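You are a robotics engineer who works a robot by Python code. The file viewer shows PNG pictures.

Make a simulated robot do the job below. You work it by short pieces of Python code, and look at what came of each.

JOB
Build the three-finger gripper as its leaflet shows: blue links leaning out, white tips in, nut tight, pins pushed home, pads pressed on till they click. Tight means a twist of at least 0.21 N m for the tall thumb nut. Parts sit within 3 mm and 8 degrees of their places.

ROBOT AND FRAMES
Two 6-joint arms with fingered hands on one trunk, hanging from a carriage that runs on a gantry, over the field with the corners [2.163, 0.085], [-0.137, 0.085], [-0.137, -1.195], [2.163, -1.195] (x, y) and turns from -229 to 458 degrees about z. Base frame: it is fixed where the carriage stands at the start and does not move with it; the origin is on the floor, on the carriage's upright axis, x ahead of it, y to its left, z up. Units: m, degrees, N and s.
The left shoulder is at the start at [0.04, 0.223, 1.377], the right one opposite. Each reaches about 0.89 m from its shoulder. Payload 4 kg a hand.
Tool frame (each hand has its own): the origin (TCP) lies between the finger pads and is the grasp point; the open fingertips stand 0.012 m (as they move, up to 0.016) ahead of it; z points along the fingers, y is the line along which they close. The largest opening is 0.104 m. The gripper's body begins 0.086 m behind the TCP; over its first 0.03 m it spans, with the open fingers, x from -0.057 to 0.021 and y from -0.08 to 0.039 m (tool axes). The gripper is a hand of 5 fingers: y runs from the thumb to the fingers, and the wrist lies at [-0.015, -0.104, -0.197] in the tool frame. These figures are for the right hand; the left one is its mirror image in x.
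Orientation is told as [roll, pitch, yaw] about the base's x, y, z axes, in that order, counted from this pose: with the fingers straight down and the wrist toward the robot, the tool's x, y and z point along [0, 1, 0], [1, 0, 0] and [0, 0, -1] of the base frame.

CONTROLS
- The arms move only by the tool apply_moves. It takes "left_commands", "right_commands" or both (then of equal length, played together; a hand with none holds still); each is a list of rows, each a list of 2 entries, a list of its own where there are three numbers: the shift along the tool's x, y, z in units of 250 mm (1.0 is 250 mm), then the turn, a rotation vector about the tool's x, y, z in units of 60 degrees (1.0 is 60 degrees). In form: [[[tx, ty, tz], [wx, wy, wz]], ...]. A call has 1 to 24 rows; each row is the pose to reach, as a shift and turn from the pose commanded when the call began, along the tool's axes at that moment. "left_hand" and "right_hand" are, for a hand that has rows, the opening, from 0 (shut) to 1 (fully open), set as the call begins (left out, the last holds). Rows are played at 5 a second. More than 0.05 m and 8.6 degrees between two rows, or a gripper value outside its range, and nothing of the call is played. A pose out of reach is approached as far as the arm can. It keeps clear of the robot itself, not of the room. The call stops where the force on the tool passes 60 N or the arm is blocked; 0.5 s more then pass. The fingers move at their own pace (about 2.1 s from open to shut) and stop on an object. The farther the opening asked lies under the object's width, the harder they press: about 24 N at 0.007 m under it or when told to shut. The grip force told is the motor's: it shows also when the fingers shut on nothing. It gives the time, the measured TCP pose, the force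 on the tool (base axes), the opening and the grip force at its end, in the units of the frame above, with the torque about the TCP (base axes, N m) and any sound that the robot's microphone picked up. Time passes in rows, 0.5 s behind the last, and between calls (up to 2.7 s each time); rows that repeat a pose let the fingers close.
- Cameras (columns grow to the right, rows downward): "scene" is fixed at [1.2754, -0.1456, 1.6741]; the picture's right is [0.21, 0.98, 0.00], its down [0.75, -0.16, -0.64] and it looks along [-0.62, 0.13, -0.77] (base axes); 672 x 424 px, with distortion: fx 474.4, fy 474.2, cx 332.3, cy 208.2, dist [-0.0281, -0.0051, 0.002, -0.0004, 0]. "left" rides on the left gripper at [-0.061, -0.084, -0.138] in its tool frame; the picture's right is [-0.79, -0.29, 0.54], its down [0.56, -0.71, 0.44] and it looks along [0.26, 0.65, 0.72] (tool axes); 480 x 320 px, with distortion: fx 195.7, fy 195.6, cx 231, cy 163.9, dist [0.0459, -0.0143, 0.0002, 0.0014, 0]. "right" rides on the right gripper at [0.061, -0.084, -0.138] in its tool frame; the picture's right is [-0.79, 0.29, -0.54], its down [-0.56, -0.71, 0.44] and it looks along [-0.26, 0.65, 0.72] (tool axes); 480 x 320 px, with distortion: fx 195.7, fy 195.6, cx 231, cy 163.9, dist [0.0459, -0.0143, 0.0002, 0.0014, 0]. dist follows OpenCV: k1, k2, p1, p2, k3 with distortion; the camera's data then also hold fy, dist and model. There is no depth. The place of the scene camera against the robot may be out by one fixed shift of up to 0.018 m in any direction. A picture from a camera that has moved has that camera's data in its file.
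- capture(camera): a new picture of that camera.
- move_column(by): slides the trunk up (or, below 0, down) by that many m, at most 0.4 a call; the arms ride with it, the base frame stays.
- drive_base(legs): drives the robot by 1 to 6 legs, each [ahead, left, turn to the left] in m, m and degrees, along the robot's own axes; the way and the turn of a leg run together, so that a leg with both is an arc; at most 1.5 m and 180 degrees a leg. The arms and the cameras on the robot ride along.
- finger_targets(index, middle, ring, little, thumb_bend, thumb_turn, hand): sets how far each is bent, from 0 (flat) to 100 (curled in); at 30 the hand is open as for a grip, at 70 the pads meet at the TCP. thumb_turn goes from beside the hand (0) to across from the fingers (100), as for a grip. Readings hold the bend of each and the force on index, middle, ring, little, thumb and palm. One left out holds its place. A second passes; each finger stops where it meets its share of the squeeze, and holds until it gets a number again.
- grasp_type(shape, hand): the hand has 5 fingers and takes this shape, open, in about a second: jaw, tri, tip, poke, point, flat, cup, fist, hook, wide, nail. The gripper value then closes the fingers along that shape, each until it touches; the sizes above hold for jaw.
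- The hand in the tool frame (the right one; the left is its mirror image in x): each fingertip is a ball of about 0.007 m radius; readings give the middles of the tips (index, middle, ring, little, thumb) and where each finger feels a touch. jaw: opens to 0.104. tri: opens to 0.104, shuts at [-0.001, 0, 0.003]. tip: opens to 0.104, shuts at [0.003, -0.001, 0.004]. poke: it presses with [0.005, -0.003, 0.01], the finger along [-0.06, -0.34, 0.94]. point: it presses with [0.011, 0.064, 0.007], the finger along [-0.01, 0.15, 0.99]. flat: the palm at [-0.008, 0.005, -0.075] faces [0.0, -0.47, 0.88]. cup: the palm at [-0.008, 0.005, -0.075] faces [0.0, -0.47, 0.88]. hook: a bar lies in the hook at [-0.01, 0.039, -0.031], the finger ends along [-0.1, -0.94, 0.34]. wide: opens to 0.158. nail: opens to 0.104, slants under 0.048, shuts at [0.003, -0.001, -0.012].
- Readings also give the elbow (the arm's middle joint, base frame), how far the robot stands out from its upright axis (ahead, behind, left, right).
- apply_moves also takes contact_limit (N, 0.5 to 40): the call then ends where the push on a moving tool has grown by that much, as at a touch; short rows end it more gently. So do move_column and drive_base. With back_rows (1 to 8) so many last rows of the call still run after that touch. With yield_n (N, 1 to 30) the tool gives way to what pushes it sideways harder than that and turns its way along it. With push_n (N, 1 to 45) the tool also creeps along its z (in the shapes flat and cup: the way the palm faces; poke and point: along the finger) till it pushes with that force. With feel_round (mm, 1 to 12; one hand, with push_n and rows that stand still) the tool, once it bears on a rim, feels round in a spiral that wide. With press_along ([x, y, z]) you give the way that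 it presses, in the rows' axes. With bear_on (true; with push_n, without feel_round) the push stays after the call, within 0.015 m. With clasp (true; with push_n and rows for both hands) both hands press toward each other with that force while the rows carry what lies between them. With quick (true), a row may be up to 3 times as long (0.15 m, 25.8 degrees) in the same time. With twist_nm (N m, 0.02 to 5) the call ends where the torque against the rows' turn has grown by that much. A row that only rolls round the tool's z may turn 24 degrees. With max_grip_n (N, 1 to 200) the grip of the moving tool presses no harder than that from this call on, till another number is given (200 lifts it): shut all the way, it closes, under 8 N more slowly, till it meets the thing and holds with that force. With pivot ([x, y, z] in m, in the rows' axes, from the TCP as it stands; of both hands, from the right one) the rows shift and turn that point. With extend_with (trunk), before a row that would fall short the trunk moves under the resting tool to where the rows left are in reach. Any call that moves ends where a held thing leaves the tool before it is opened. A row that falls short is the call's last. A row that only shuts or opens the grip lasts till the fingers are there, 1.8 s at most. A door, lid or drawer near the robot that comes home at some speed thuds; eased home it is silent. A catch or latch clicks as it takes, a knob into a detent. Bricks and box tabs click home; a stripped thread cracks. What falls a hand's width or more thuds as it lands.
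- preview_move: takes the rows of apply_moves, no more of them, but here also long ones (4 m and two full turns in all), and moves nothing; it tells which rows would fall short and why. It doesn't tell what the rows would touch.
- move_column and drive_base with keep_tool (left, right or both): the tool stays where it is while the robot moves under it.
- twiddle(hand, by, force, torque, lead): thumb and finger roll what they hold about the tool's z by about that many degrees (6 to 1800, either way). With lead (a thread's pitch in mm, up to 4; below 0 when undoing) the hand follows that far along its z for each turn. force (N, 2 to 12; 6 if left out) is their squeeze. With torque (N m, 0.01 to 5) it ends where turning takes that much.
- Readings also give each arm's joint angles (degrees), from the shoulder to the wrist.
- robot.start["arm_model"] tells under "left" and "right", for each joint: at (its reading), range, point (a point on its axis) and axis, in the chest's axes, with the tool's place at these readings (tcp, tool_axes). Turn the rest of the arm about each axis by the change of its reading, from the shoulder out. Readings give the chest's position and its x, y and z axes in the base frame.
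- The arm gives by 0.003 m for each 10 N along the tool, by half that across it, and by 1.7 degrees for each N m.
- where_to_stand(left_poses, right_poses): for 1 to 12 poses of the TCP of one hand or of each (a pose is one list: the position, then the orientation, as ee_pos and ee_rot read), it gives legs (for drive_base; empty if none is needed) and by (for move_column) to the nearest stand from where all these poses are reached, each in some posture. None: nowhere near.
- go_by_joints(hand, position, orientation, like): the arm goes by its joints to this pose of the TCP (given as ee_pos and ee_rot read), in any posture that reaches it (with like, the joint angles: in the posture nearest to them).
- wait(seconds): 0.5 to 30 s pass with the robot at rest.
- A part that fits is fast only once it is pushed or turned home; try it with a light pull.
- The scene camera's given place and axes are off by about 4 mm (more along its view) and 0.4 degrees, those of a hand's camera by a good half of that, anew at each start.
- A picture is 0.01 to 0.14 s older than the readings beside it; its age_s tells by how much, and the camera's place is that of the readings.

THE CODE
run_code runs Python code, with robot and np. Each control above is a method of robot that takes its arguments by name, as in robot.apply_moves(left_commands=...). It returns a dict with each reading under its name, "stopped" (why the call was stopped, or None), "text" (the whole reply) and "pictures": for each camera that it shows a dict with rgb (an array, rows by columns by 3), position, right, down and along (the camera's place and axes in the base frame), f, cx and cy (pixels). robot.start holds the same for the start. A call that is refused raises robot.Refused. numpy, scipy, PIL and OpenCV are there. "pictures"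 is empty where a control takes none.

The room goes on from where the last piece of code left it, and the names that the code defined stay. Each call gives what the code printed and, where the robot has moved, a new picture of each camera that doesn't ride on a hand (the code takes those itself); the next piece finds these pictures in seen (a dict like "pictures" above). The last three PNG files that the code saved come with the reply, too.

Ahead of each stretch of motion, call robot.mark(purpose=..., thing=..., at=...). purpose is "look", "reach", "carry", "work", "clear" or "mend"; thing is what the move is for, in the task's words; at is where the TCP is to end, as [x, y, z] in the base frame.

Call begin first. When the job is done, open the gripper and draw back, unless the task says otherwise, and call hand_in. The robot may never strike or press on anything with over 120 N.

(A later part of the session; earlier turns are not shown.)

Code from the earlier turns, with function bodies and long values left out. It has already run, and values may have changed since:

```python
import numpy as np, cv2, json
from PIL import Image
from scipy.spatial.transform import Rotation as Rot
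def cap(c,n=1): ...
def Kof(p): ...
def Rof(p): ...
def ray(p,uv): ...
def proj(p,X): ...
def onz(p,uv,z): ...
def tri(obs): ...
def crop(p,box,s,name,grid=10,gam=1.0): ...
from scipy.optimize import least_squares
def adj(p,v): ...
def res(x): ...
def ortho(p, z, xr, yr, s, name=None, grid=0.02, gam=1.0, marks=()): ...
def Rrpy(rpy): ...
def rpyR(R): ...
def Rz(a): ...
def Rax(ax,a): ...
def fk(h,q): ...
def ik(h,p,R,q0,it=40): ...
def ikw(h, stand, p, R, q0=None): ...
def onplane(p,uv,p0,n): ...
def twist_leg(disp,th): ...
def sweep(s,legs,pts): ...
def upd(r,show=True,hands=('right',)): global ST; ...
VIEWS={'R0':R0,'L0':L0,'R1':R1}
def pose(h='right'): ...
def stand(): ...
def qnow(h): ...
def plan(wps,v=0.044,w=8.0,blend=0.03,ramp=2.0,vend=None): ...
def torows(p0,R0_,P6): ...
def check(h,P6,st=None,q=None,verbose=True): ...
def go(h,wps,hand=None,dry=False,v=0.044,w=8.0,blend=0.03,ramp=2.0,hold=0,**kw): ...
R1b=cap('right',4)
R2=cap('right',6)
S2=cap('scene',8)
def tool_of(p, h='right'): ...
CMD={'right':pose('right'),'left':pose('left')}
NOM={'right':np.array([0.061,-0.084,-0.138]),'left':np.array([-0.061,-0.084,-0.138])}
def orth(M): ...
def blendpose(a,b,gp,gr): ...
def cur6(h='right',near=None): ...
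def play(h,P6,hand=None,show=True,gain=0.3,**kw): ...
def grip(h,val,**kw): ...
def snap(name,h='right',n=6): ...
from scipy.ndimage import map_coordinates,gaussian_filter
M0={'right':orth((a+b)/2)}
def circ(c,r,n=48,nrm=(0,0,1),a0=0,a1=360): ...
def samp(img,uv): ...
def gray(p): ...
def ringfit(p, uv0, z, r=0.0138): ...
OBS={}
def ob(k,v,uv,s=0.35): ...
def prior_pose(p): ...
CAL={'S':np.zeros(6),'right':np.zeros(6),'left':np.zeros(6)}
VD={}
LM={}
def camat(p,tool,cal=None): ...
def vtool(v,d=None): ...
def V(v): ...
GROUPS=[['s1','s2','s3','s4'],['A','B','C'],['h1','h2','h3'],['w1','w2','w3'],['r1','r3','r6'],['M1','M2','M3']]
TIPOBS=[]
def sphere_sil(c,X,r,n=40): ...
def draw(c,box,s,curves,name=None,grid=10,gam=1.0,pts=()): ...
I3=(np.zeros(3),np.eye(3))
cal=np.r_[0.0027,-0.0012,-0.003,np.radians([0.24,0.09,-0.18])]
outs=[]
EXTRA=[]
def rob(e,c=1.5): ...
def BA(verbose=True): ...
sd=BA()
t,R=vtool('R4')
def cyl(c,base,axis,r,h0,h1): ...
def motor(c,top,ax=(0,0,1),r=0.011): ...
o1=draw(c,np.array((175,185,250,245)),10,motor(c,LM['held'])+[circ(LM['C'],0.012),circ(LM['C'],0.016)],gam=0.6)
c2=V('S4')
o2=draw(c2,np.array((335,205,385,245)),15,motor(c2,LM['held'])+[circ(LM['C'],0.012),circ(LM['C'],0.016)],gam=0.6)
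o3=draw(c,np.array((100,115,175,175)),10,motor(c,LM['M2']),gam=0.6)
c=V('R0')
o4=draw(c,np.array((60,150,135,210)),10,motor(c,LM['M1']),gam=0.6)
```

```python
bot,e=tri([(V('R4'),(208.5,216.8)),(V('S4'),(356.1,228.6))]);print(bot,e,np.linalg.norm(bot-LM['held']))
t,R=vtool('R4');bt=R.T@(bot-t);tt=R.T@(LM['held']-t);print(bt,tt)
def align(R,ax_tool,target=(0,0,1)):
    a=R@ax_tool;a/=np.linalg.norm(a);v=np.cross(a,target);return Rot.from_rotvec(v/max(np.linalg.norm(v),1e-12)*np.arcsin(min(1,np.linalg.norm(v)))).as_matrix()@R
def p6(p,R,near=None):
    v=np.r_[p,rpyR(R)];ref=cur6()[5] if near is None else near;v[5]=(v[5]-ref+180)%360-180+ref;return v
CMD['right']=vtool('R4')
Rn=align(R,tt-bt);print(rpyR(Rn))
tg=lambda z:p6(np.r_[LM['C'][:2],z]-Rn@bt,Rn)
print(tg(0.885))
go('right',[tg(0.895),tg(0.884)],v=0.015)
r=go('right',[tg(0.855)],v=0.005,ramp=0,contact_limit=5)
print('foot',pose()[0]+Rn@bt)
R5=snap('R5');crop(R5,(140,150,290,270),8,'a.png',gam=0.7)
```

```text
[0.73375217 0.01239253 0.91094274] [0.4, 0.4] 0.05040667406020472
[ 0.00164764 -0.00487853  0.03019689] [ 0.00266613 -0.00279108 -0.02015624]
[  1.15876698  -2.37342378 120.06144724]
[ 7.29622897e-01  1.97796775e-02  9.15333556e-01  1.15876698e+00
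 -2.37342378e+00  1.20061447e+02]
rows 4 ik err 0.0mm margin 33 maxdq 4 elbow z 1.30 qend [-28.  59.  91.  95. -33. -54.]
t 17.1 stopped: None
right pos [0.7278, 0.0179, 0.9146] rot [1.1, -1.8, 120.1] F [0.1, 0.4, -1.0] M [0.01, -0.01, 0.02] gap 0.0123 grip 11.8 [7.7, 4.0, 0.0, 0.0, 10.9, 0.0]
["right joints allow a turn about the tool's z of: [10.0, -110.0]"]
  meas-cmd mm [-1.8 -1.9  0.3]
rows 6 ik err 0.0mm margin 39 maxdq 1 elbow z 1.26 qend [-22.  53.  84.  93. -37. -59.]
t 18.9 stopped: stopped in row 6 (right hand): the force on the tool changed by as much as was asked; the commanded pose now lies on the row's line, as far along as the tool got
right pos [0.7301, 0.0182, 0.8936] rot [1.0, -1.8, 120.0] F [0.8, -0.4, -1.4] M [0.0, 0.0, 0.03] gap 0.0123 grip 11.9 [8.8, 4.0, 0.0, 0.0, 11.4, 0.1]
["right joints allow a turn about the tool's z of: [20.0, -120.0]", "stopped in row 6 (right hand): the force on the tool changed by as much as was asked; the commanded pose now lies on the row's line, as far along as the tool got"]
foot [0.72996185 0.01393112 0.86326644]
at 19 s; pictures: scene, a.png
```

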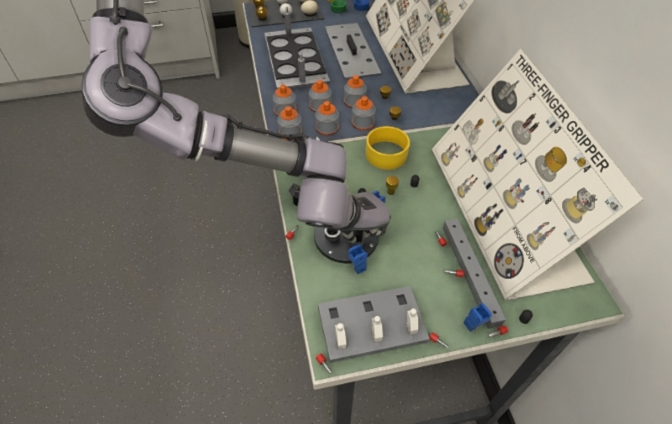

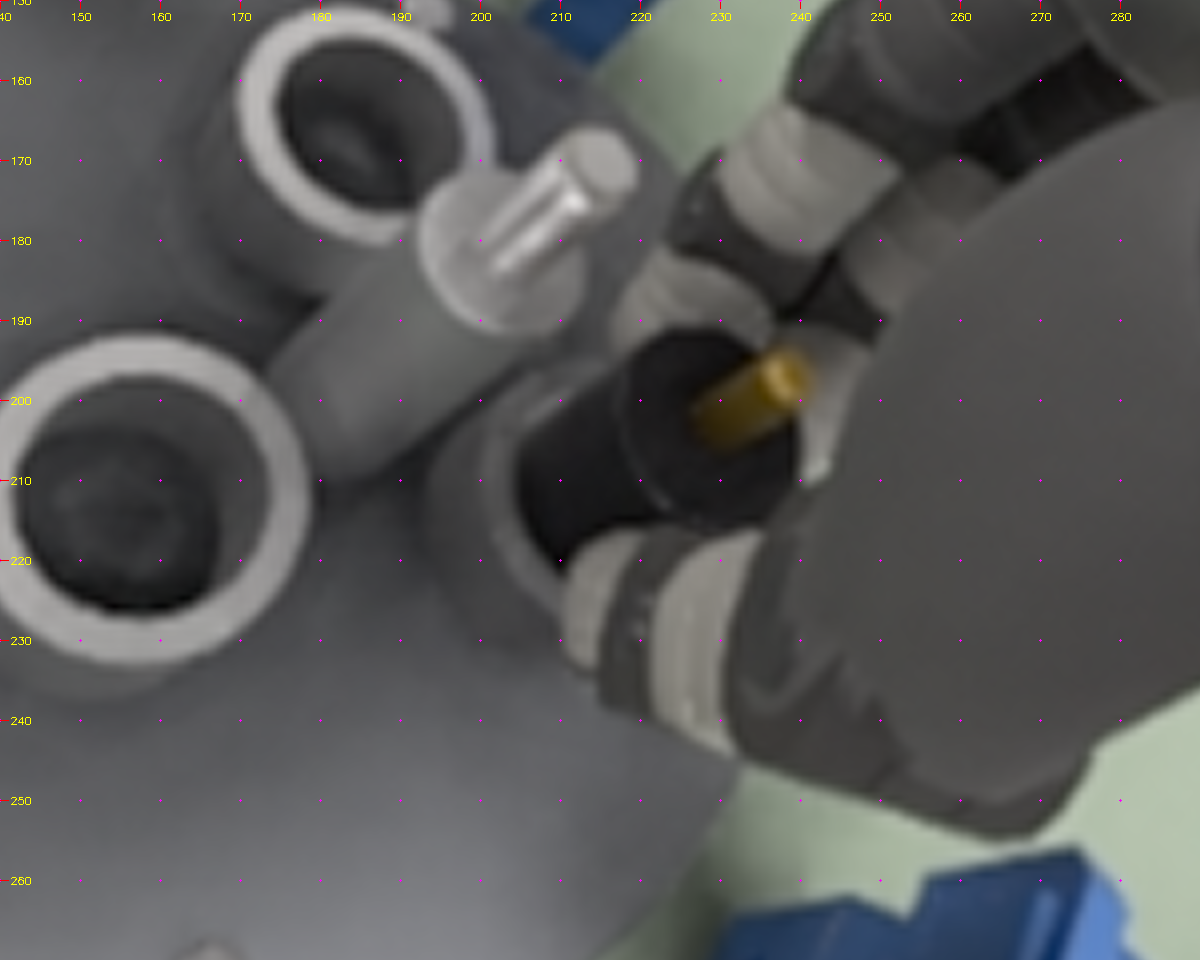

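```python
def multi(items,name,cols=2):
    outs=[]
    for it in items: outs.append(it)
    H=max(o.shape[0] for o in outs);W=max(o.shape[1] for o in outs)
    outs=[np.pad(o,((0,H-o.shape[0]),(0,W-o.shape[1]),(0,0))) for o in outs]
    while len(outs)%cols: outs.append(np.zeros_like(outs[0]))
    Image.fromarray(np.vstack([np.hstack(outs[i:i+cols]) for i in range(0,len(outs),cols)])).save(name)
def around(v,X,half,size=500,curves=(),gam=0.75,pts=(),grid=10):
    c=V(v) if isinstance(v,str) else v
    X=np.array(X,float);uv=proj(c,X)[0]
    n=X-c['position'];ring_=proj(c,circ(X,half,12,nrm=n));hp=np.abs(ring_-uv).max()
    box=np.array([uv[0]-hp,uv[1]-hp,uv[0]+hp,uv[1]+hp]);s=size/(2*hp)
    o=draw(c,box,s,curves(c) if callable(curves) else curves,gam=gam,pts=pts,grid=grid)
    o=np.pad(o,((0,2),(0,2),(0,0)))[:size,:size].copy()
    if isinstance(v,str): cv2.putText(o,v,(size-50,size-8),0,0.5,(255,255,255),1)
    return o
L1c=(0.79,0.004,0.883);L2c=(0.665,0.078,0.883)
multi([around('R0',L1c,0.04),around('R4',L1c,0.04),around('R5',L1c,0.04),around('S0',L1c,0.04),around('L0',L1c,0.04),around('S4',L1c,0.04)],'a.png',3)
multi([around('R0',L2c,0.04),around('R4',L2c,0.04),around('R5',L2c,0.04),around('S0',L2c,0.04),around('L0',L2c,0.04)],'b.png',3)
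crop(R5,(0,0,480,320),3,'c.png',grid=20)
```

```text
at 19 s; pictures: a.png, b.png, c.png
```

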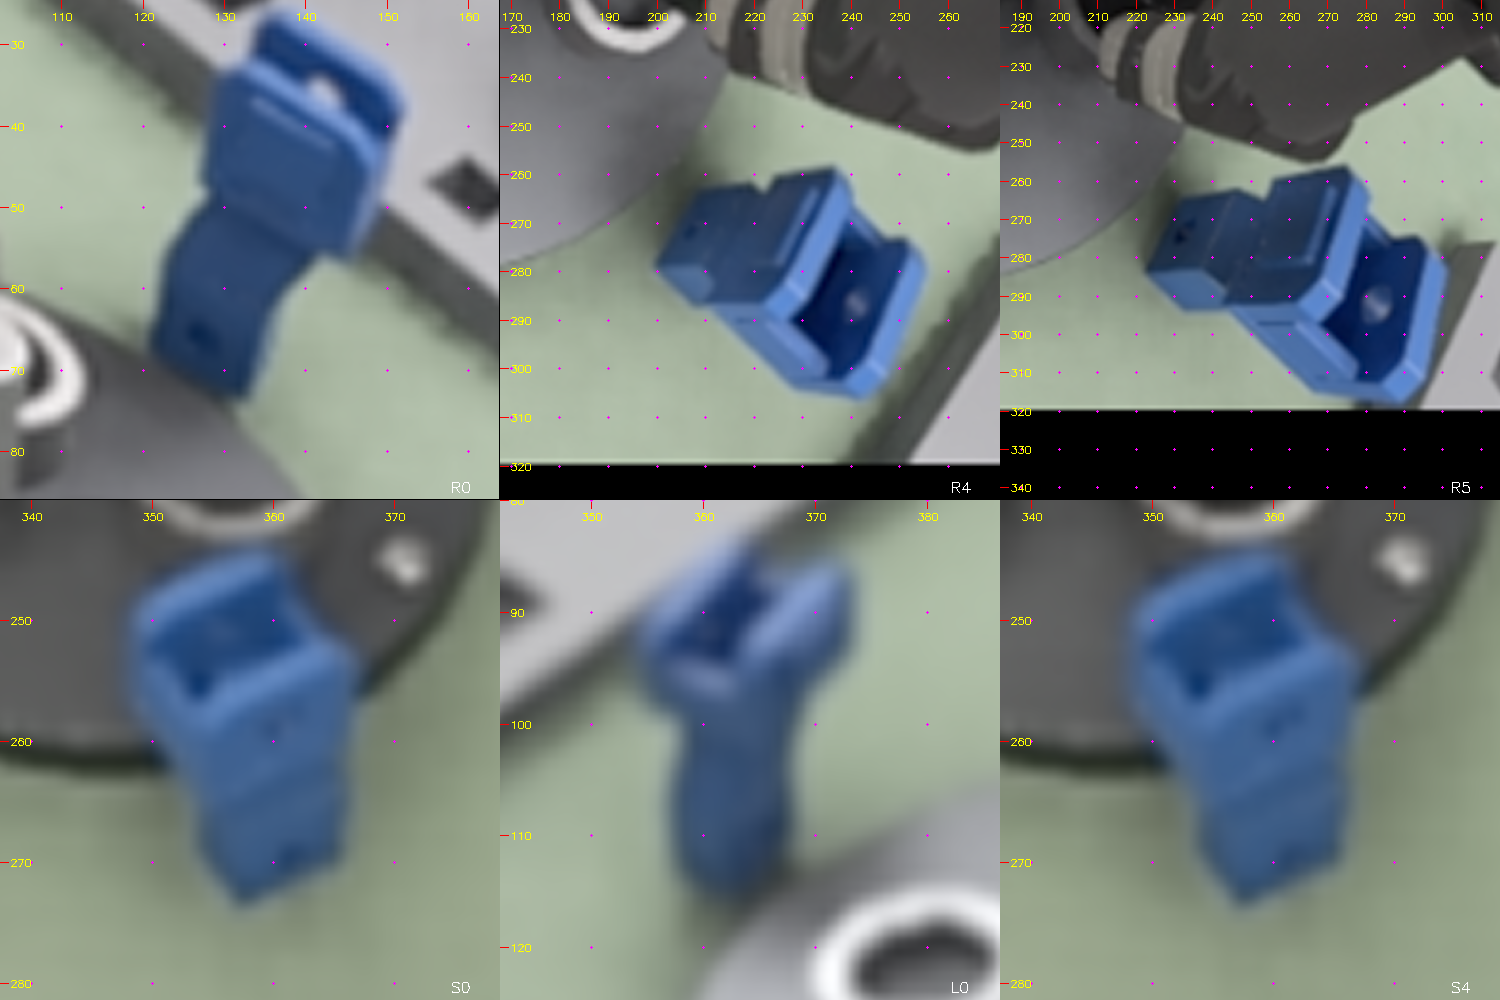

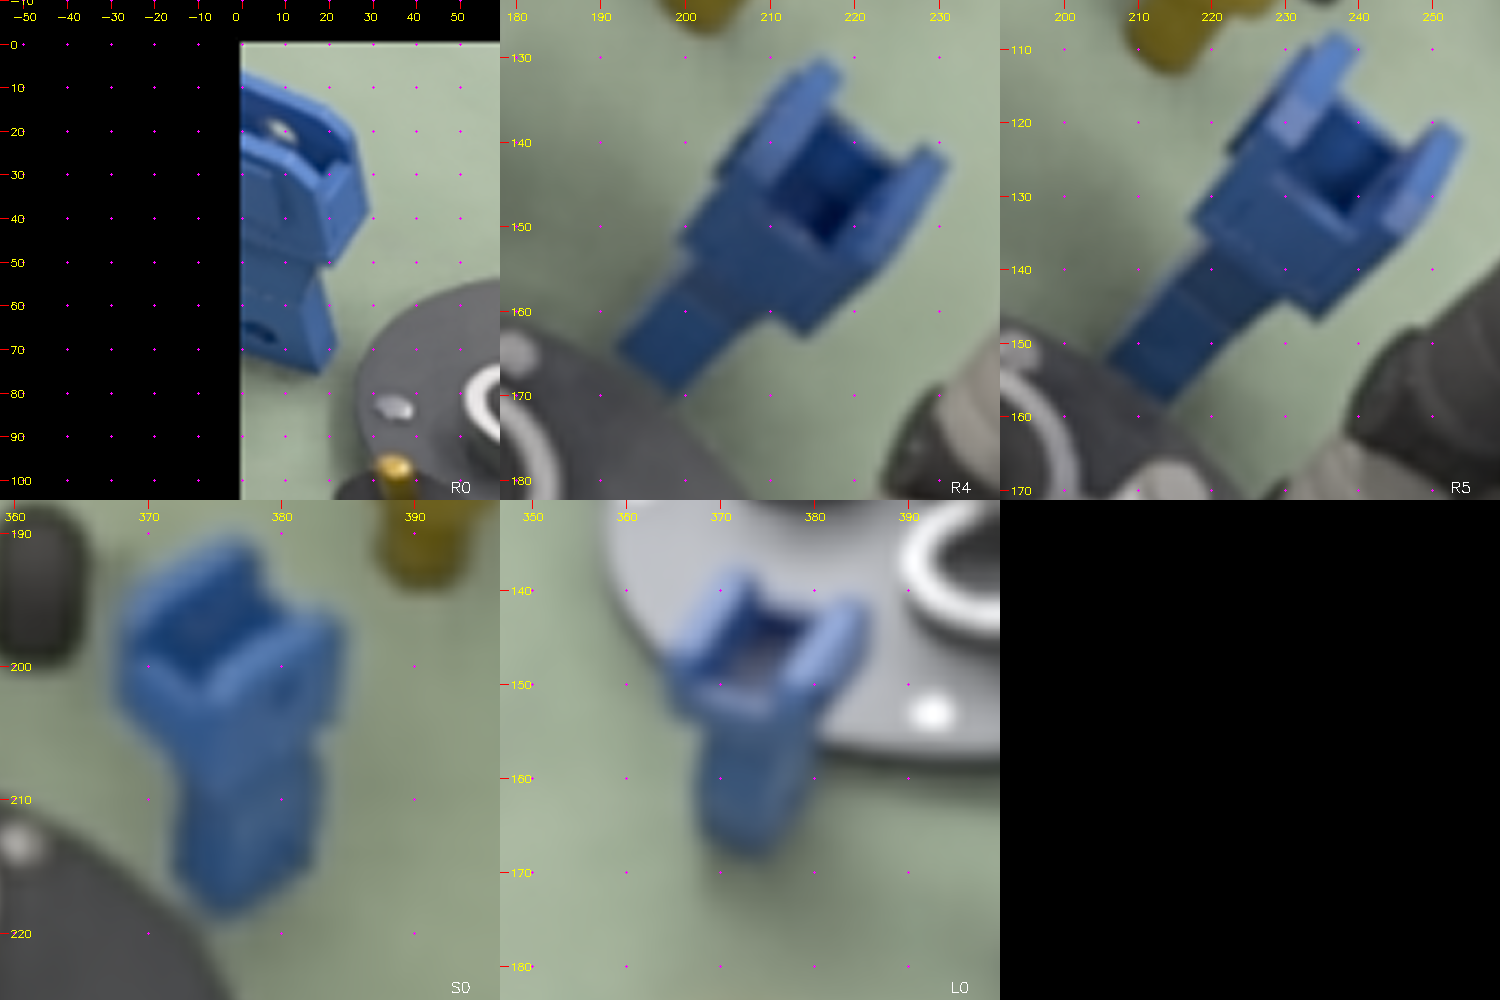

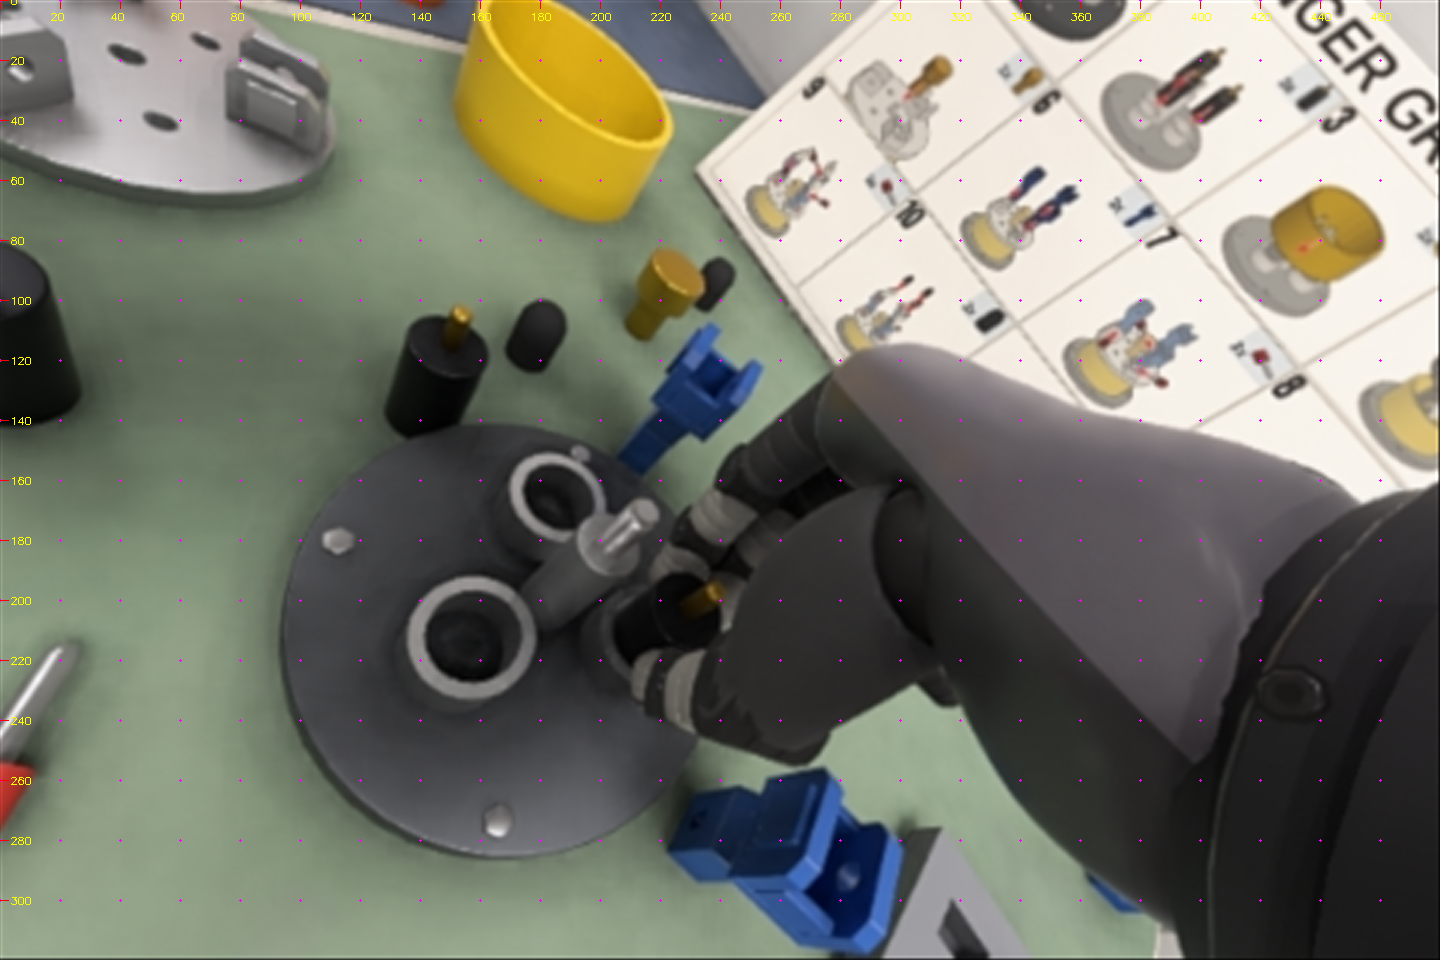

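```python
from scipy.spatial import ConvexHull
from scipy.ndimage import spline_filter
for k,uv in dict(s1=(112.5,180),s2=(193,151),s4=(165.7,273.3),post=(214.3,171),M2=(153.6,104.3)).items(): ob(k,'R5',uv,0.4)
for k in 'AB':
    c=V('R5');uv,r=ringfit(c,proj(c,LM[k])[0],LM[k][2]);ob(k,'R5',uv,0.15)
del OBS['nut']['R4']
sd=BA()
def prism(poly,w0,w1):
    # poly in (u,z), extruded along w ; returns verts, edges
    n=len(poly);v=np.array([[u,w,z] for w in(w0,w1) for u,z in poly],float)
    e=[(i,(i+1)%n) for i in range(n)]+[(n+i,n+(i+1)%n) for i in range(n)]+[(i,n+i) for i in range(n)]
    return v,e
def rect(u0,u1,z0,z1): return [(u0,z0),(u1,z0),(u1,z1),(u0,z1)]
def cheek(s,A,z0,H,c): return [(s-A,z0),(s+A,z0),(s+A,H-c),(s+A-c,H),(s-A+c,H),(s-A,H-c)]
LK=dict(a=9,b=6,h1=20,h2=36,s=10,A=13.5,B=12,H=62,g=6.7,c=3,H2=54,A2=10)
def link_model(d):
    a,b,h1,h2,s,A,B,H,g,c,H2,A2=[d[k] for k in('a','b','h1','h2','s','A','B','H','g','c','H2','A2')]
    return [prism(rect(-a,a,0,h1),-b,b),prism([(-a,h1),(a,h1),(s+a,h2),(s-a,h2)],-b,b),
      prism(cheek(s,A,h2,H,c),g,B),prism(cheek(s,A,h2,H,c),-B,-g),prism(rect(s-A,s-A2,h2,H2),-g,g),prism(rect(s+A2,s+A,h2,H2),-g,g),prism(rect(s-A2,s+A2,h2,h2+4),-g,g)]
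def hulls(pieces): return [ConvexHull(v).equations for v,e in pieces]
def inside(H,X,tol=0.0): return np.any([np.all(X@h[:,:3].T+h[:,3]<tol,axis=1) for h in H],axis=0)
def hit(H,o,X,eps=0.15):
    d=X-o;L=np.linalg.norm(d,axis=1);d=d/L[:,None];occ=np.zeros(len(X),bool)
    for h in H:
        den=d@h[:,:3].T;num=-(h[:,:3]@o+h[:,3]+0.02)[None,:]
        with np.errstate(divide='ignore',invalid='ignore'): t=num/den
        tin=np.where(den<0,t,-1e9).max(1);tout=np.where(den>0,t,1e9).min(1)
        occ|=(tin<tout)&(tin<L-eps)&(tout>0)
    return occ
def edge_samples(pieces,step=1.5):
    idx=[];off=0
    for v,e in pieces:
        for i,j in e:
            L=np.linalg.norm(v[i]-v[j]);n=max(1,int(L/step))
            for t in (np.arange(n)+0.5)/n: idx.append((off+i,off+j,t))
        off+=len(v)
    idx=np.array(idx);I=idx[:,0].astype(int);J=idx[:,1].astype(int);T=idx[:,2]
    Vv=np.vstack([v for v,e in pieces]);X=Vv[I]*(1-T[:,None])+Vv[J]*T[:,None];D=Vv[J]-Vv[I];D/=np.linalg.norm(D,axis=1)[:,None]
    H=hulls(pieces);n1=np.cross(D,[0.31,0.57,0.76]);n1/=np.linalg.norm(n1,axis=1)[:,None];n2=np.cross(D,n1)
    fr=np.mean([inside(H,X+0.12*(np.cos(a)*n1+np.sin(a)*n2)) for a in np.linspace(0,2*np.pi,48,endpoint=False)],axis=0)
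    keep=(np.abs(fr-0.5)>0.05)&(fr<0.93)
    return I[keep],J[keep],T[keep],H
def mpts(pieces,I,J,T):
    Vv=np.vstack([v for v,e in pieces]);return Vv[I]*(1-T[:,None])+Vv[J]*T[:,None],Vv[J]-Vv[I]
def toW(X,T): return X*1e-3@T[1].T+T[0]
def vis_edges(c,pieces,T,step=0.5):
    I,J,Tt,H=edge_samples(pieces,step);X,D=mpts(pieces,I,J,Tt);o=T[1].T@(c['position']-T[0])*1e3
    return toW(X[~hit(H,o,X)],T)
def overlay(v,models,X,half,size=500,gam=0.75,curves=(),pts=(),grid=0,step=0.7):
    c=V(v) if isinstance(v,str) else v
    X=np.array(X,float);uv=proj(c,X)[0];ring_=proj(c,circ(X,half,12,nrm=X-c['position']));hp=np.abs(ring_-uv).max()
    box=np.array([uv[0]-hp,uv[1]-hp,uv[0]+hp,uv[1]+hp]);s=size/(2*hp)
    o=draw(c,box,s,curves(c) if callable(curves) else curves,gam=gam,pts=pts,grid=grid)
    for i,(pc,T) in enumerate(models):
        for u in (proj(c,vis_edges(c,pc,T,step))-box[:2])*s:
            if 0<=u[0]<o.shape[1]-1 and 0<=u[1]<o.shape[0]-1: o[int(round(u[1])),int(round(u[0]))]=[(255,255,0),(255,60,60),(0,255,0),(255,0,255)][i%4];o[int(round(u[1])),min(o.shape[1]-1,int(round(u[0]))+1)]=o[int(round(u[1])),int(round(u[0]))]
    o=np.pad(o,((0,2),(0,2),(0,0)))[:size,:size].copy()
    if isinstance(v,str): cv2.putText(o,v,(size-50,size-8),0,0.5,(255,255,255),1)
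    return o
ZT=0.850
T1=(np.array([0.7905,0.006,ZT]),Rz(-73));T2=(np.array([0.666,0.077,ZT]),Rz(125))
multi([overlay(v,[(link_model(LK),T1)],L1c,0.04,grid=10) for v in('R0','R5','S0')]+[overlay(v,[(link_model(LK),T2)],L2c,0.04,grid=10) for v in('R4','L0','S0')],'a.png',3)
```

```text
cost 15.2 n 229 120
S [ -1.4  -6.3 -12.1] [ 0.08 -0.35  0.19] sd [3.3 3.4 3.9] [0.22 0.22 0.13]
right [ 2.2 -2.2 -5.5] [ 0.27  0.02 -0.08] sd [0.7 0.6 0.7] [0.12 0.12 0.14]
left [ 1.1 -2.  -0.4] [ 0.28  0.19 -0.03] sd [1.5 1.4 1.7] [0.15 0.17 0.15]
  S0 rms 0.14  []
  R0 rms 0.12 [-0.1 -0.1 -0.1] []
  L0 rms 0.12 [-0.1  0.1 -0. ] []
  R4 rms 0.09 [ 0.1 -0.4  0.1] []
  R5 rms 0.11 [ 0.1  0.4 -0. ] []
  R1 rms 0.2 [-0.  -0.3 -0.1] []
  R2 rms 0.13 [0.  0.2 0.1] []
at 19 s; pictures: a.png
```

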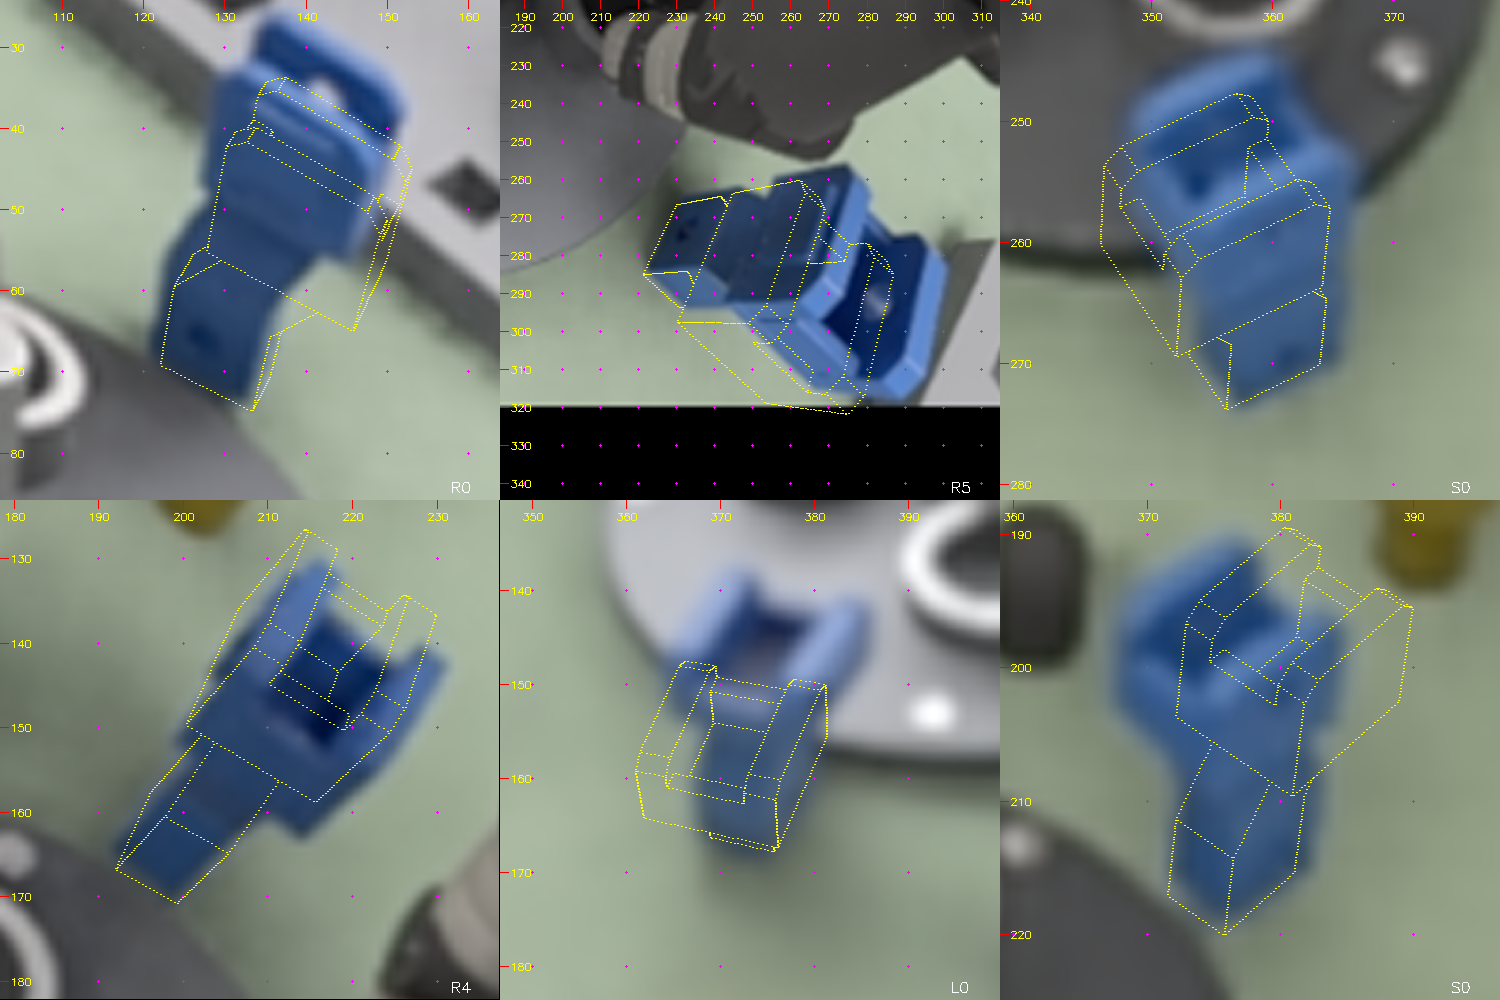

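```python
_SP={}
def coefs(c):
    k=id(c['rgb'])
    if k not in _SP:
        lin=(np.clip(c['rgb'],0,255)/255.)**2.0
        _SP[k]=(c['rgb'],[spline_filter(lin[...,j],3) for j in range(3)])
    return _SP[k][1]
def sampl(c,uv):
    return np.stack([map_coordinates(a,[uv[...,1],uv[...,0]],order=3,mode='nearest',prefilter=False) for a in coefs(c)],-1)
def search(c,uv,nrm,rng,thr=0.012):
    ss=np.arange(-rng-0.5,rng+0.51,0.125);tg=np.c_[-nrm[:,1],nrm[:,0]]
    Pp=uv[:,None,:]+ss[None,:,None]*nrm[:,None,:]
    I=(sampl(c,Pp)*2+sampl(c,Pp+0.7*tg[:,None,:])+sampl(c,Pp-0.7*tg[:,None,:]))/4
    G=np.linalg.norm(I[:,6:]-I[:,:-6],axis=2)/0.75;s2=ss[3:-3]
    G=G/np.sqrt(np.clip(I.mean((1,2)),0.003,1))[:,None]/2
    pk=np.zeros_like(G,bool);pk[:,1:-1]=(G[:,1:-1]>G[:,:-2])&(G[:,1:-1]>=G[:,2:])
    sc=np.where(pk,G*np.exp(-0.5*(s2/(0.7*rng))**2),0);j=sc.argmax(1);g=G[np.arange(len(j)),j]*(sc.max(1)>0)
    H_,W_=c['rgb'].shape[:2];ok=(g>thr)&(uv[:,0]>3)&(uv[:,0]<W_-4)&(uv[:,1]>3)&(uv[:,1]<H_-4)
    return s2[j],np.where(ok,np.minimum(1,g/(4*thr)),0)
def inpoly(uv,polys):
    m=np.zeros(len(uv),bool)
    for pl in polys:
        pl=np.array(pl,np.float32);m|=np.array([cv2.pointPolygonTest(pl,(float(a),float(b)),False)>=0 for a,b in uv])
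    return m
def efit(fn,x0,sig,items,rngs=(4,3,2,1.5,1.2,1.2),step=1.5,verbose=True,thr=0.012):
    # fn(x)-> list of (pieces,T) ; items: (object index, camera, weight, excluded polygons)
    x0=np.array(x0,float);sig=np.array(sig,float);x=x0.copy()
    for rng in rngs:
        objs=fn(x);ES={};D=[]
        for oi,c,wt,ex in items:
            pc,T=objs[oi]
            if oi not in ES: ES[oi]=edge_samples(pc,step) if not callable(pc) else None
            if callable(pc):
                X,Dv=pc(c,T);sel=np.arange(len(X));IJT=None
            else:
                I,J,Tt,H=ES[oi];X,Dv=mpts(pc,I,J,Tt);sel=np.where(~hit(H,T[1].T@(c['position']-T[0])*1e3,X))[0];IJT=(I,J,Tt)
            X=X[sel];Dv=Dv[sel]/np.linalg.norm(Dv[sel],axis=1)[:,None]
            uv=proj(c,toW(X,T));t=proj(c,toW(X+0.1*Dv,T))-uv;ln=np.linalg.norm(t,axis=1);t/=ln[:,None]+1e-12;n=np.c_[-t[:,1],t[:,0]]
            off,w=search(c,uv,n,rng,thr);w=w*np.sqrt(np.minimum(1,ln*10*step/1.5))
            if ex is not None:
                w[ex(toW(X,T),uv) if callable(ex) else inpoly(uv,ex)]=0
            k=w>0;D.append((oi,c,IJT,sel[k],uv[k]+off[k,None]*n[k],n[k],w[k]*wt))
        def res(z,raw=False):
            objs=fn(x0+z*sig);r=[]
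            for oi,c,IJT,sel,q,n,w in D:
                pc,T=objs[oi];X=(pc(c,T)[0] if IJT is None else mpts(pc,*IJT)[0])[sel]
                e=((proj(c,toW(X,T))-q)*n).sum(1) if len(X) else np.zeros(0)
                r.append(e if raw else w*np.sign(e)*np.sqrt(np.log1p((e/(0.25*rng))**2))*0.25*rng/0.6)
            return r if raw else np.concatenate(r+[z])
        s=least_squares(res,(x-x0)/sig,max_nfev=8,diff_step=None);x=x0+s.x*sig
    sd=np.sqrt(np.diag(np.linalg.inv(s.jac.T@s.jac)))*sig
    if verbose: print('n/med',[(len(e),round(float(np.median(np.abs(e))),2)) for e in res(s.x,True) if len(e)])
    return x,sd
lk=list(LK);LK.update(H=70,s=7,h2=44,H2=62,h1=22)
def fn(x):
    d=dict(zip(lk,x[7:]));pc=link_model(d)
    return [(pc,(np.array([x[0]/1e3,x[1]/1e3,x[6]/1e3]),Rz(x[2]))),(pc,(np.array([x[3]/1e3,x[4]/1e3,x[6]/1e3]),Rz(x[5])))]
x0=[790.5,7,-73,666,78,-58,850]+[LK[k] for k in lk];sg=[3,3,5,3,3,5,1]+[2]*len(lk)
items=[(0,V(v),w,None) for v,w in(('R0',1),('R4',1),('R5',1),('S0',1),('L0',.6))]+[(1,V(v),w,None) for v,w in(('R4',1),('R5',1),('S0',1),('L0',.6),('R0',.6))]
x,sd=efit(fn,x0,sg,items);print(x[:7].round(1),sd[:7].round(2),dict(zip(lk,x[7:].round(1).tolist())))
o=fn(x)
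multi([overlay(v,[o[0]],L1c,0.04) for v in('R0','R5','S0')]+[overlay(v,[o[1]],L2c,0.04) for v in('R5','L0','S0')],'a.png',3)
```

```text
n/med [(276, 0.2), (299, 0.08), (276, 0.18), (276, 0.18), (286, 0.2), (292, 0.18), (304, 0.2), (303, 0.19), (277, 0.3), (178, 0.19)]
[791.1   8.  -74.1 665.2  78.6 -64.5 850.9] [0.07 0.11 0.19 0.09 0.13 0.32 0.26] {'a': 10.0, 'b': 6.9, 'h1': 23.8, 'h2': 46.9, 's': 8.2, 'A': 13.2, 'B': 12.2, 'H': 72.5, 'g': 7.4, 'c': 3.6, 'H2': 62.2, 'A2': 10.4}
at 19 s; pictures: a.png
```

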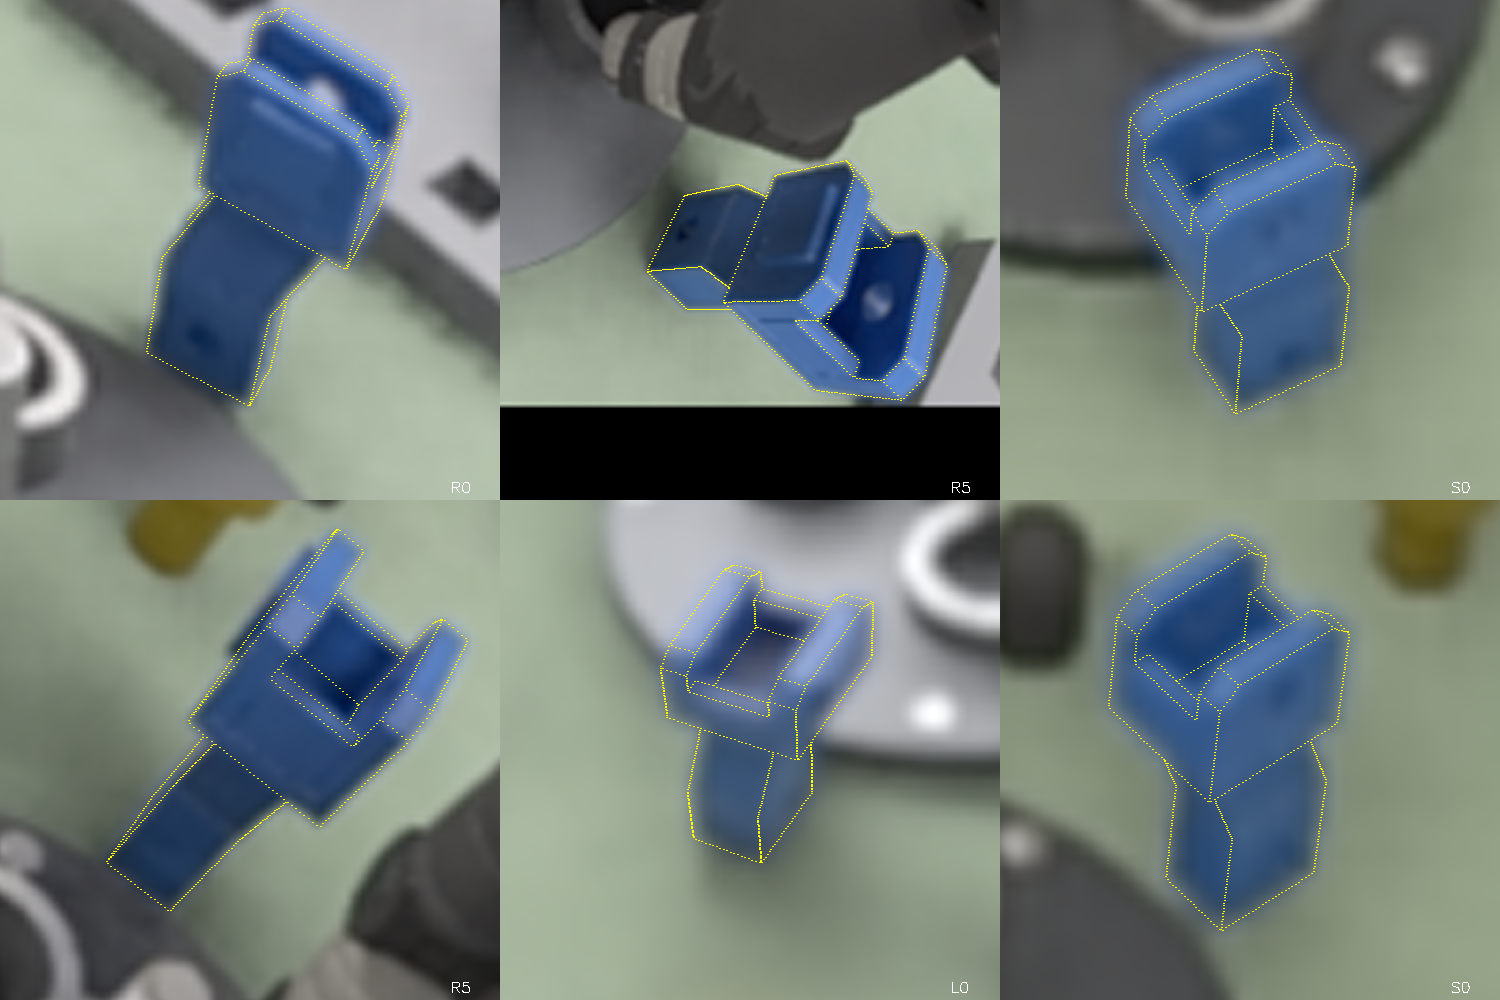

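```python
LK=dict(zip(lk,x[7:]));LINKS={'L1':o[0][1],'L2':o[1][1]};ZT=0.8508
S5=cap('scene',10);VIEWS['S5']=S5;VIEWS['S2']=S2
def planeview(c,O,eu,ev,ur,vr,s=7000,grid=0.01,gam=0.7,marks=()):
    us=np.arange(ur[0],ur[1],1/s);vs=np.arange(vr[0],vr[1],1/s);U,Vv=np.meshgrid(us,vs)
    pts=O+U.reshape(-1,1)*eu+Vv.reshape(-1,1)*ev;uv=proj(c,pts).reshape(len(vs),len(us),2).astype(np.float32)
    out=cv2.remap(c['rgb'].astype(np.float32),uv[...,0],uv[...,1],cv2.INTER_CUBIC);out=(255*(np.clip(out,0,255)/255)**gam).astype(np.uint8).copy()
    if grid:
        gu=np.arange(np.ceil(ur[0]/grid),ur[1]/grid)*grid;gv=np.arange(np.ceil(vr[0]/grid),vr[1]/grid)*grid
        for a in gu:
            cv2.putText(out,f'{a*1000:.0f}',(int((a-ur[0])*s)-8,12),0,0.35,(255,255,0),1)
            for b in gv: cv2.circle(out,(int(round((a-ur[0])*s)),int(round((b-vr[0])*s))),1,(255,0,255),-1)
        for b in gv: cv2.putText(out,f'{b*1000:.0f}',(2,int((b-vr[0])*s)+4),0,0.35,(255,255,0),1)
    for X in marks:
        o_,d=c['position'],X-c['position'];n=np.cross(eu,ev);Y=o_+d*((O-o_)@n)/(d@n)-O
        cv2.drawMarker(out,(int(round((Y@eu-ur[0])*s)),int(round((Y@ev-vr[0])*s))),(0,255,255),cv2.MARKER_CROSS,9,1)
    return out
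outs=[]
for sv,rv in(('S2','R2'),('S4','R4')):
    t,R=vtool(rv)
    for xx in(-0.045,-0.027):
        outs.append(planeview(V(sv),t+R[:,0]*xx,R[:,1],R[:,2],(-0.06,0.07),(-0.10,0.02),5000,marks=t+VIEWS[rv]['tips']@R.T))
multi(outs,'a.png',2)
for st in (stand(),(0.30,-0.33,90,1.466)):
  for yaw in (205,225,240):
    q,e,m,pts=ikw('right',st,(0.677,0.015,0.895),Rrpy([0,0,yaw]),qnow('right'));print(st[:2],yaw,q.round(),round(e,4),round(m),pts[2].round(2))
```

```text
(0.2125, -0.3096) 205 [   6.   37.   71.   67. -103. -124.] 0.0 12 [ 0.64 -0.21  1.19]
(0.2125, -0.3096) 225 [  11.   31.   68.   53. -113. -143.] 0.0 2 [ 0.61 -0.18  1.18]
(0.2125, -0.3096) 240 [  12.   27.   68.   41. -115. -157.] 0.0134 0 [ 0.59 -0.17  1.17]
(0.3, -0.33) 205 [   6.   27.   81.   60. -105. -115.] 0.0 10 [ 0.68 -0.23  1.16]
(0.3, -0.33) 225 [  11.   21.   77.   47. -115. -134.] 0.0055 0 [ 0.65 -0.2   1.16]
(0.3, -0.33) 240 [  13.   17.   74.   34. -115. -150.] 0.0388 0 [ 0.62 -0.19  1.15]
at 19 s; pictures: a.png
```

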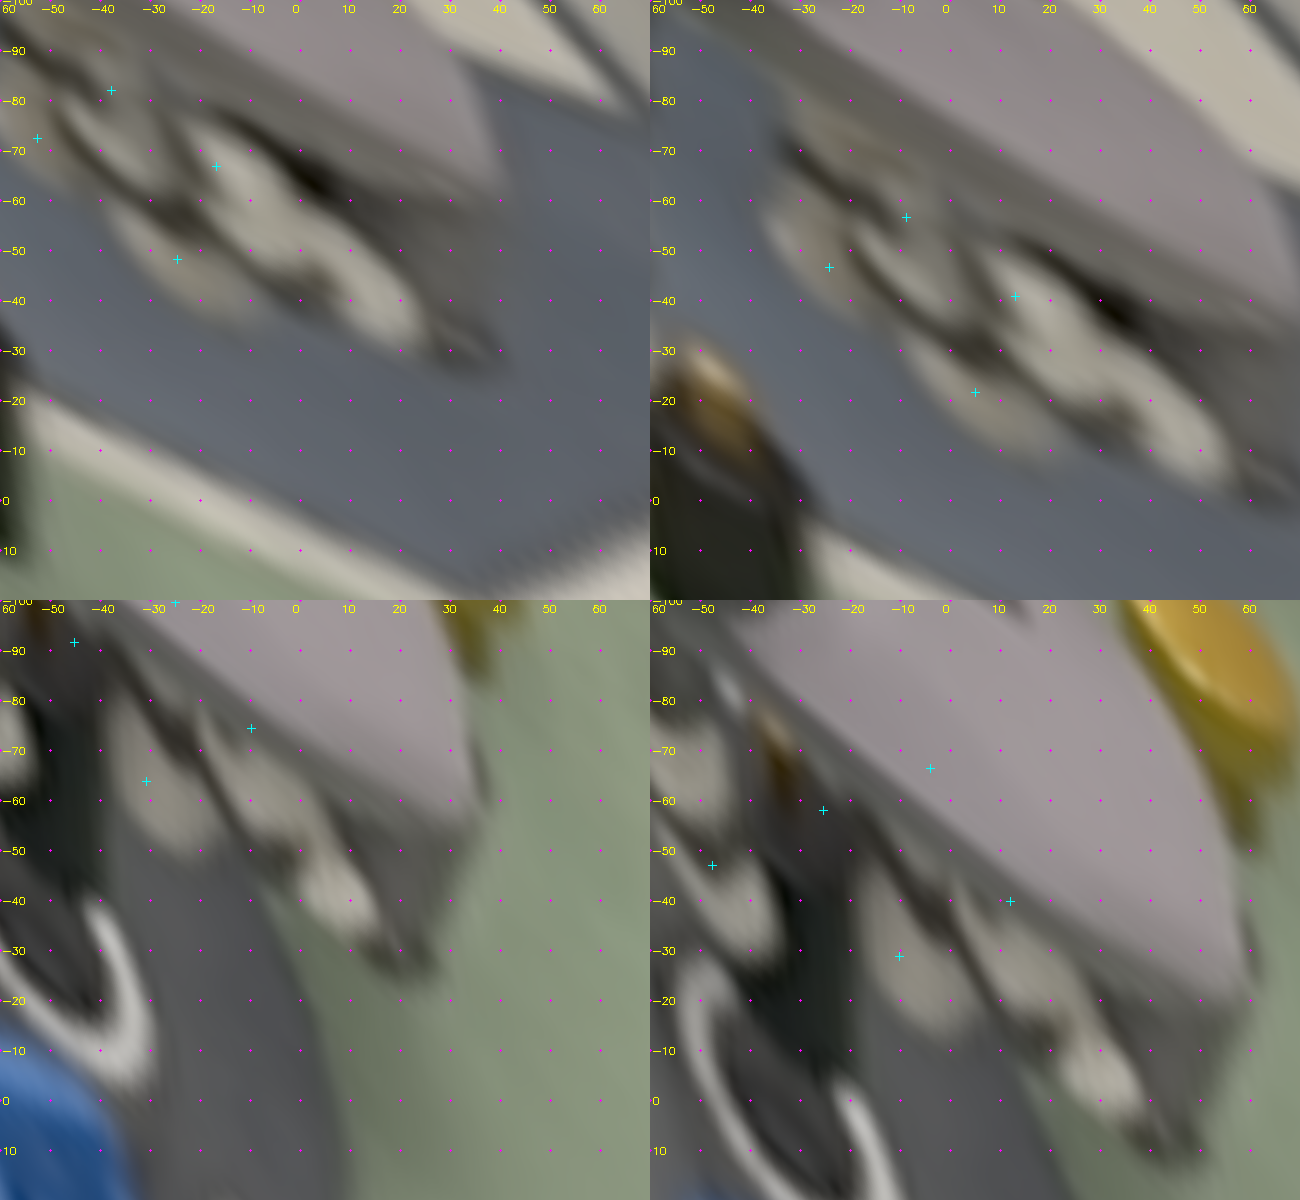

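```python
def go(h,wps,hand=None,dry=False,v=0.044,w=8.0,blend=0.03,ramp=2.0,hold=0,pre=0,**kw):
    c=cur6(h,near=wps[0][5])
    P6=plan([c]+list(wps),v,w,blend,ramp)
    if hold: P6=np.r_[P6,np.repeat(P6[-1:],hold,0)]
    if pre: P6=np.r_[np.repeat([c],pre,0),P6]
    me,mm,dq,q=check(h,P6)
    if dry:
        p0,R0_=CMD[h];idx=np.unique(np.linspace(0,len(P6)-1,min(24,len(P6))).astype(int))
        try: print(robot.preview_move(**{h+'_commands':torows(p0,R0_,P6[idx])})['text'])
        except Exception as e: print('preview',e)
        return P6
    assert me<0.002,'ik'
    return play(h,P6,hand,**kw)
def up(dz,h='right'): c=cur6(h);c[2]+=dz;return c
def at(X,yaw,off=(0,0,0),roll=0,pitch=0):
    R=Rrpy([roll,pitch,yaw]);return np.r_[np.array(X)-R@np.array(off),roll,pitch,yaw]
CMD['right']=(vtool('R5')[0],CMD['right'][1])
m=LM['M2'];g=at([m[0],m[1],0.886],210,(-0.0005,0,0))
robot.mark(purpose='clear',thing='motor',at=up(0.065)[:3].tolist())
grip('right',0.385)
robot.mark(purpose='reach',thing='motor',at=g[:3].tolist())
go('right',[up(0.065),g+[0,0,0.07,0,0,0],g+[0,0,0.035,0,0,0]],blend=0.025)
R6=snap('R6');c=V('R6')
multi([around('R6',m-[0,0,0.02],0.06,700,curves=motor(c,m)),around('R6',(0.70,0,0.89),0.07,700,curves=motor(c,LM['C']+[0,0,0.036]))],'a.png')
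```

```text
t 20.6 stopped: None
right pos [0.7301, 0.0183, 0.8939] rot [1.0, -1.8, 120.1] F [-0.2, 0.3, -0.5] M [0.01, 0.02, 0.04] gap 0.0403 grip 0.0 [0.0, 0.1, 0.0, 0.0, 0.0, 0.1]
["right joints allow a turn about the tool's z of: [20.0, -120.0]"]
  meas-cmd mm [-0.  -0.6  0.3]
rows 15 ik err 0.1mm margin 9 maxdq 11 elbow z 1.19 qend [  -1.   36.   89.   68. -106. -116.]
t 23.9 stopped: None
right pos [0.6233, 0.0038, 0.9195] rot [-0.1, 0.1, -150.2] F [-0.7, -0.2, 0.1] M [-0.01, 0.02, -0.01] gap 0.0404 grip 0.1 [0.0, 0.0, 0.1, 0.1, 0.0, 0.0]
["right joints allow a turn about the tool's z of: [250.0, -10.0]"]
  meas-cmd mm [-0.4  0.9 -1.5]
at 24 s; pictures: scene, a.png
```

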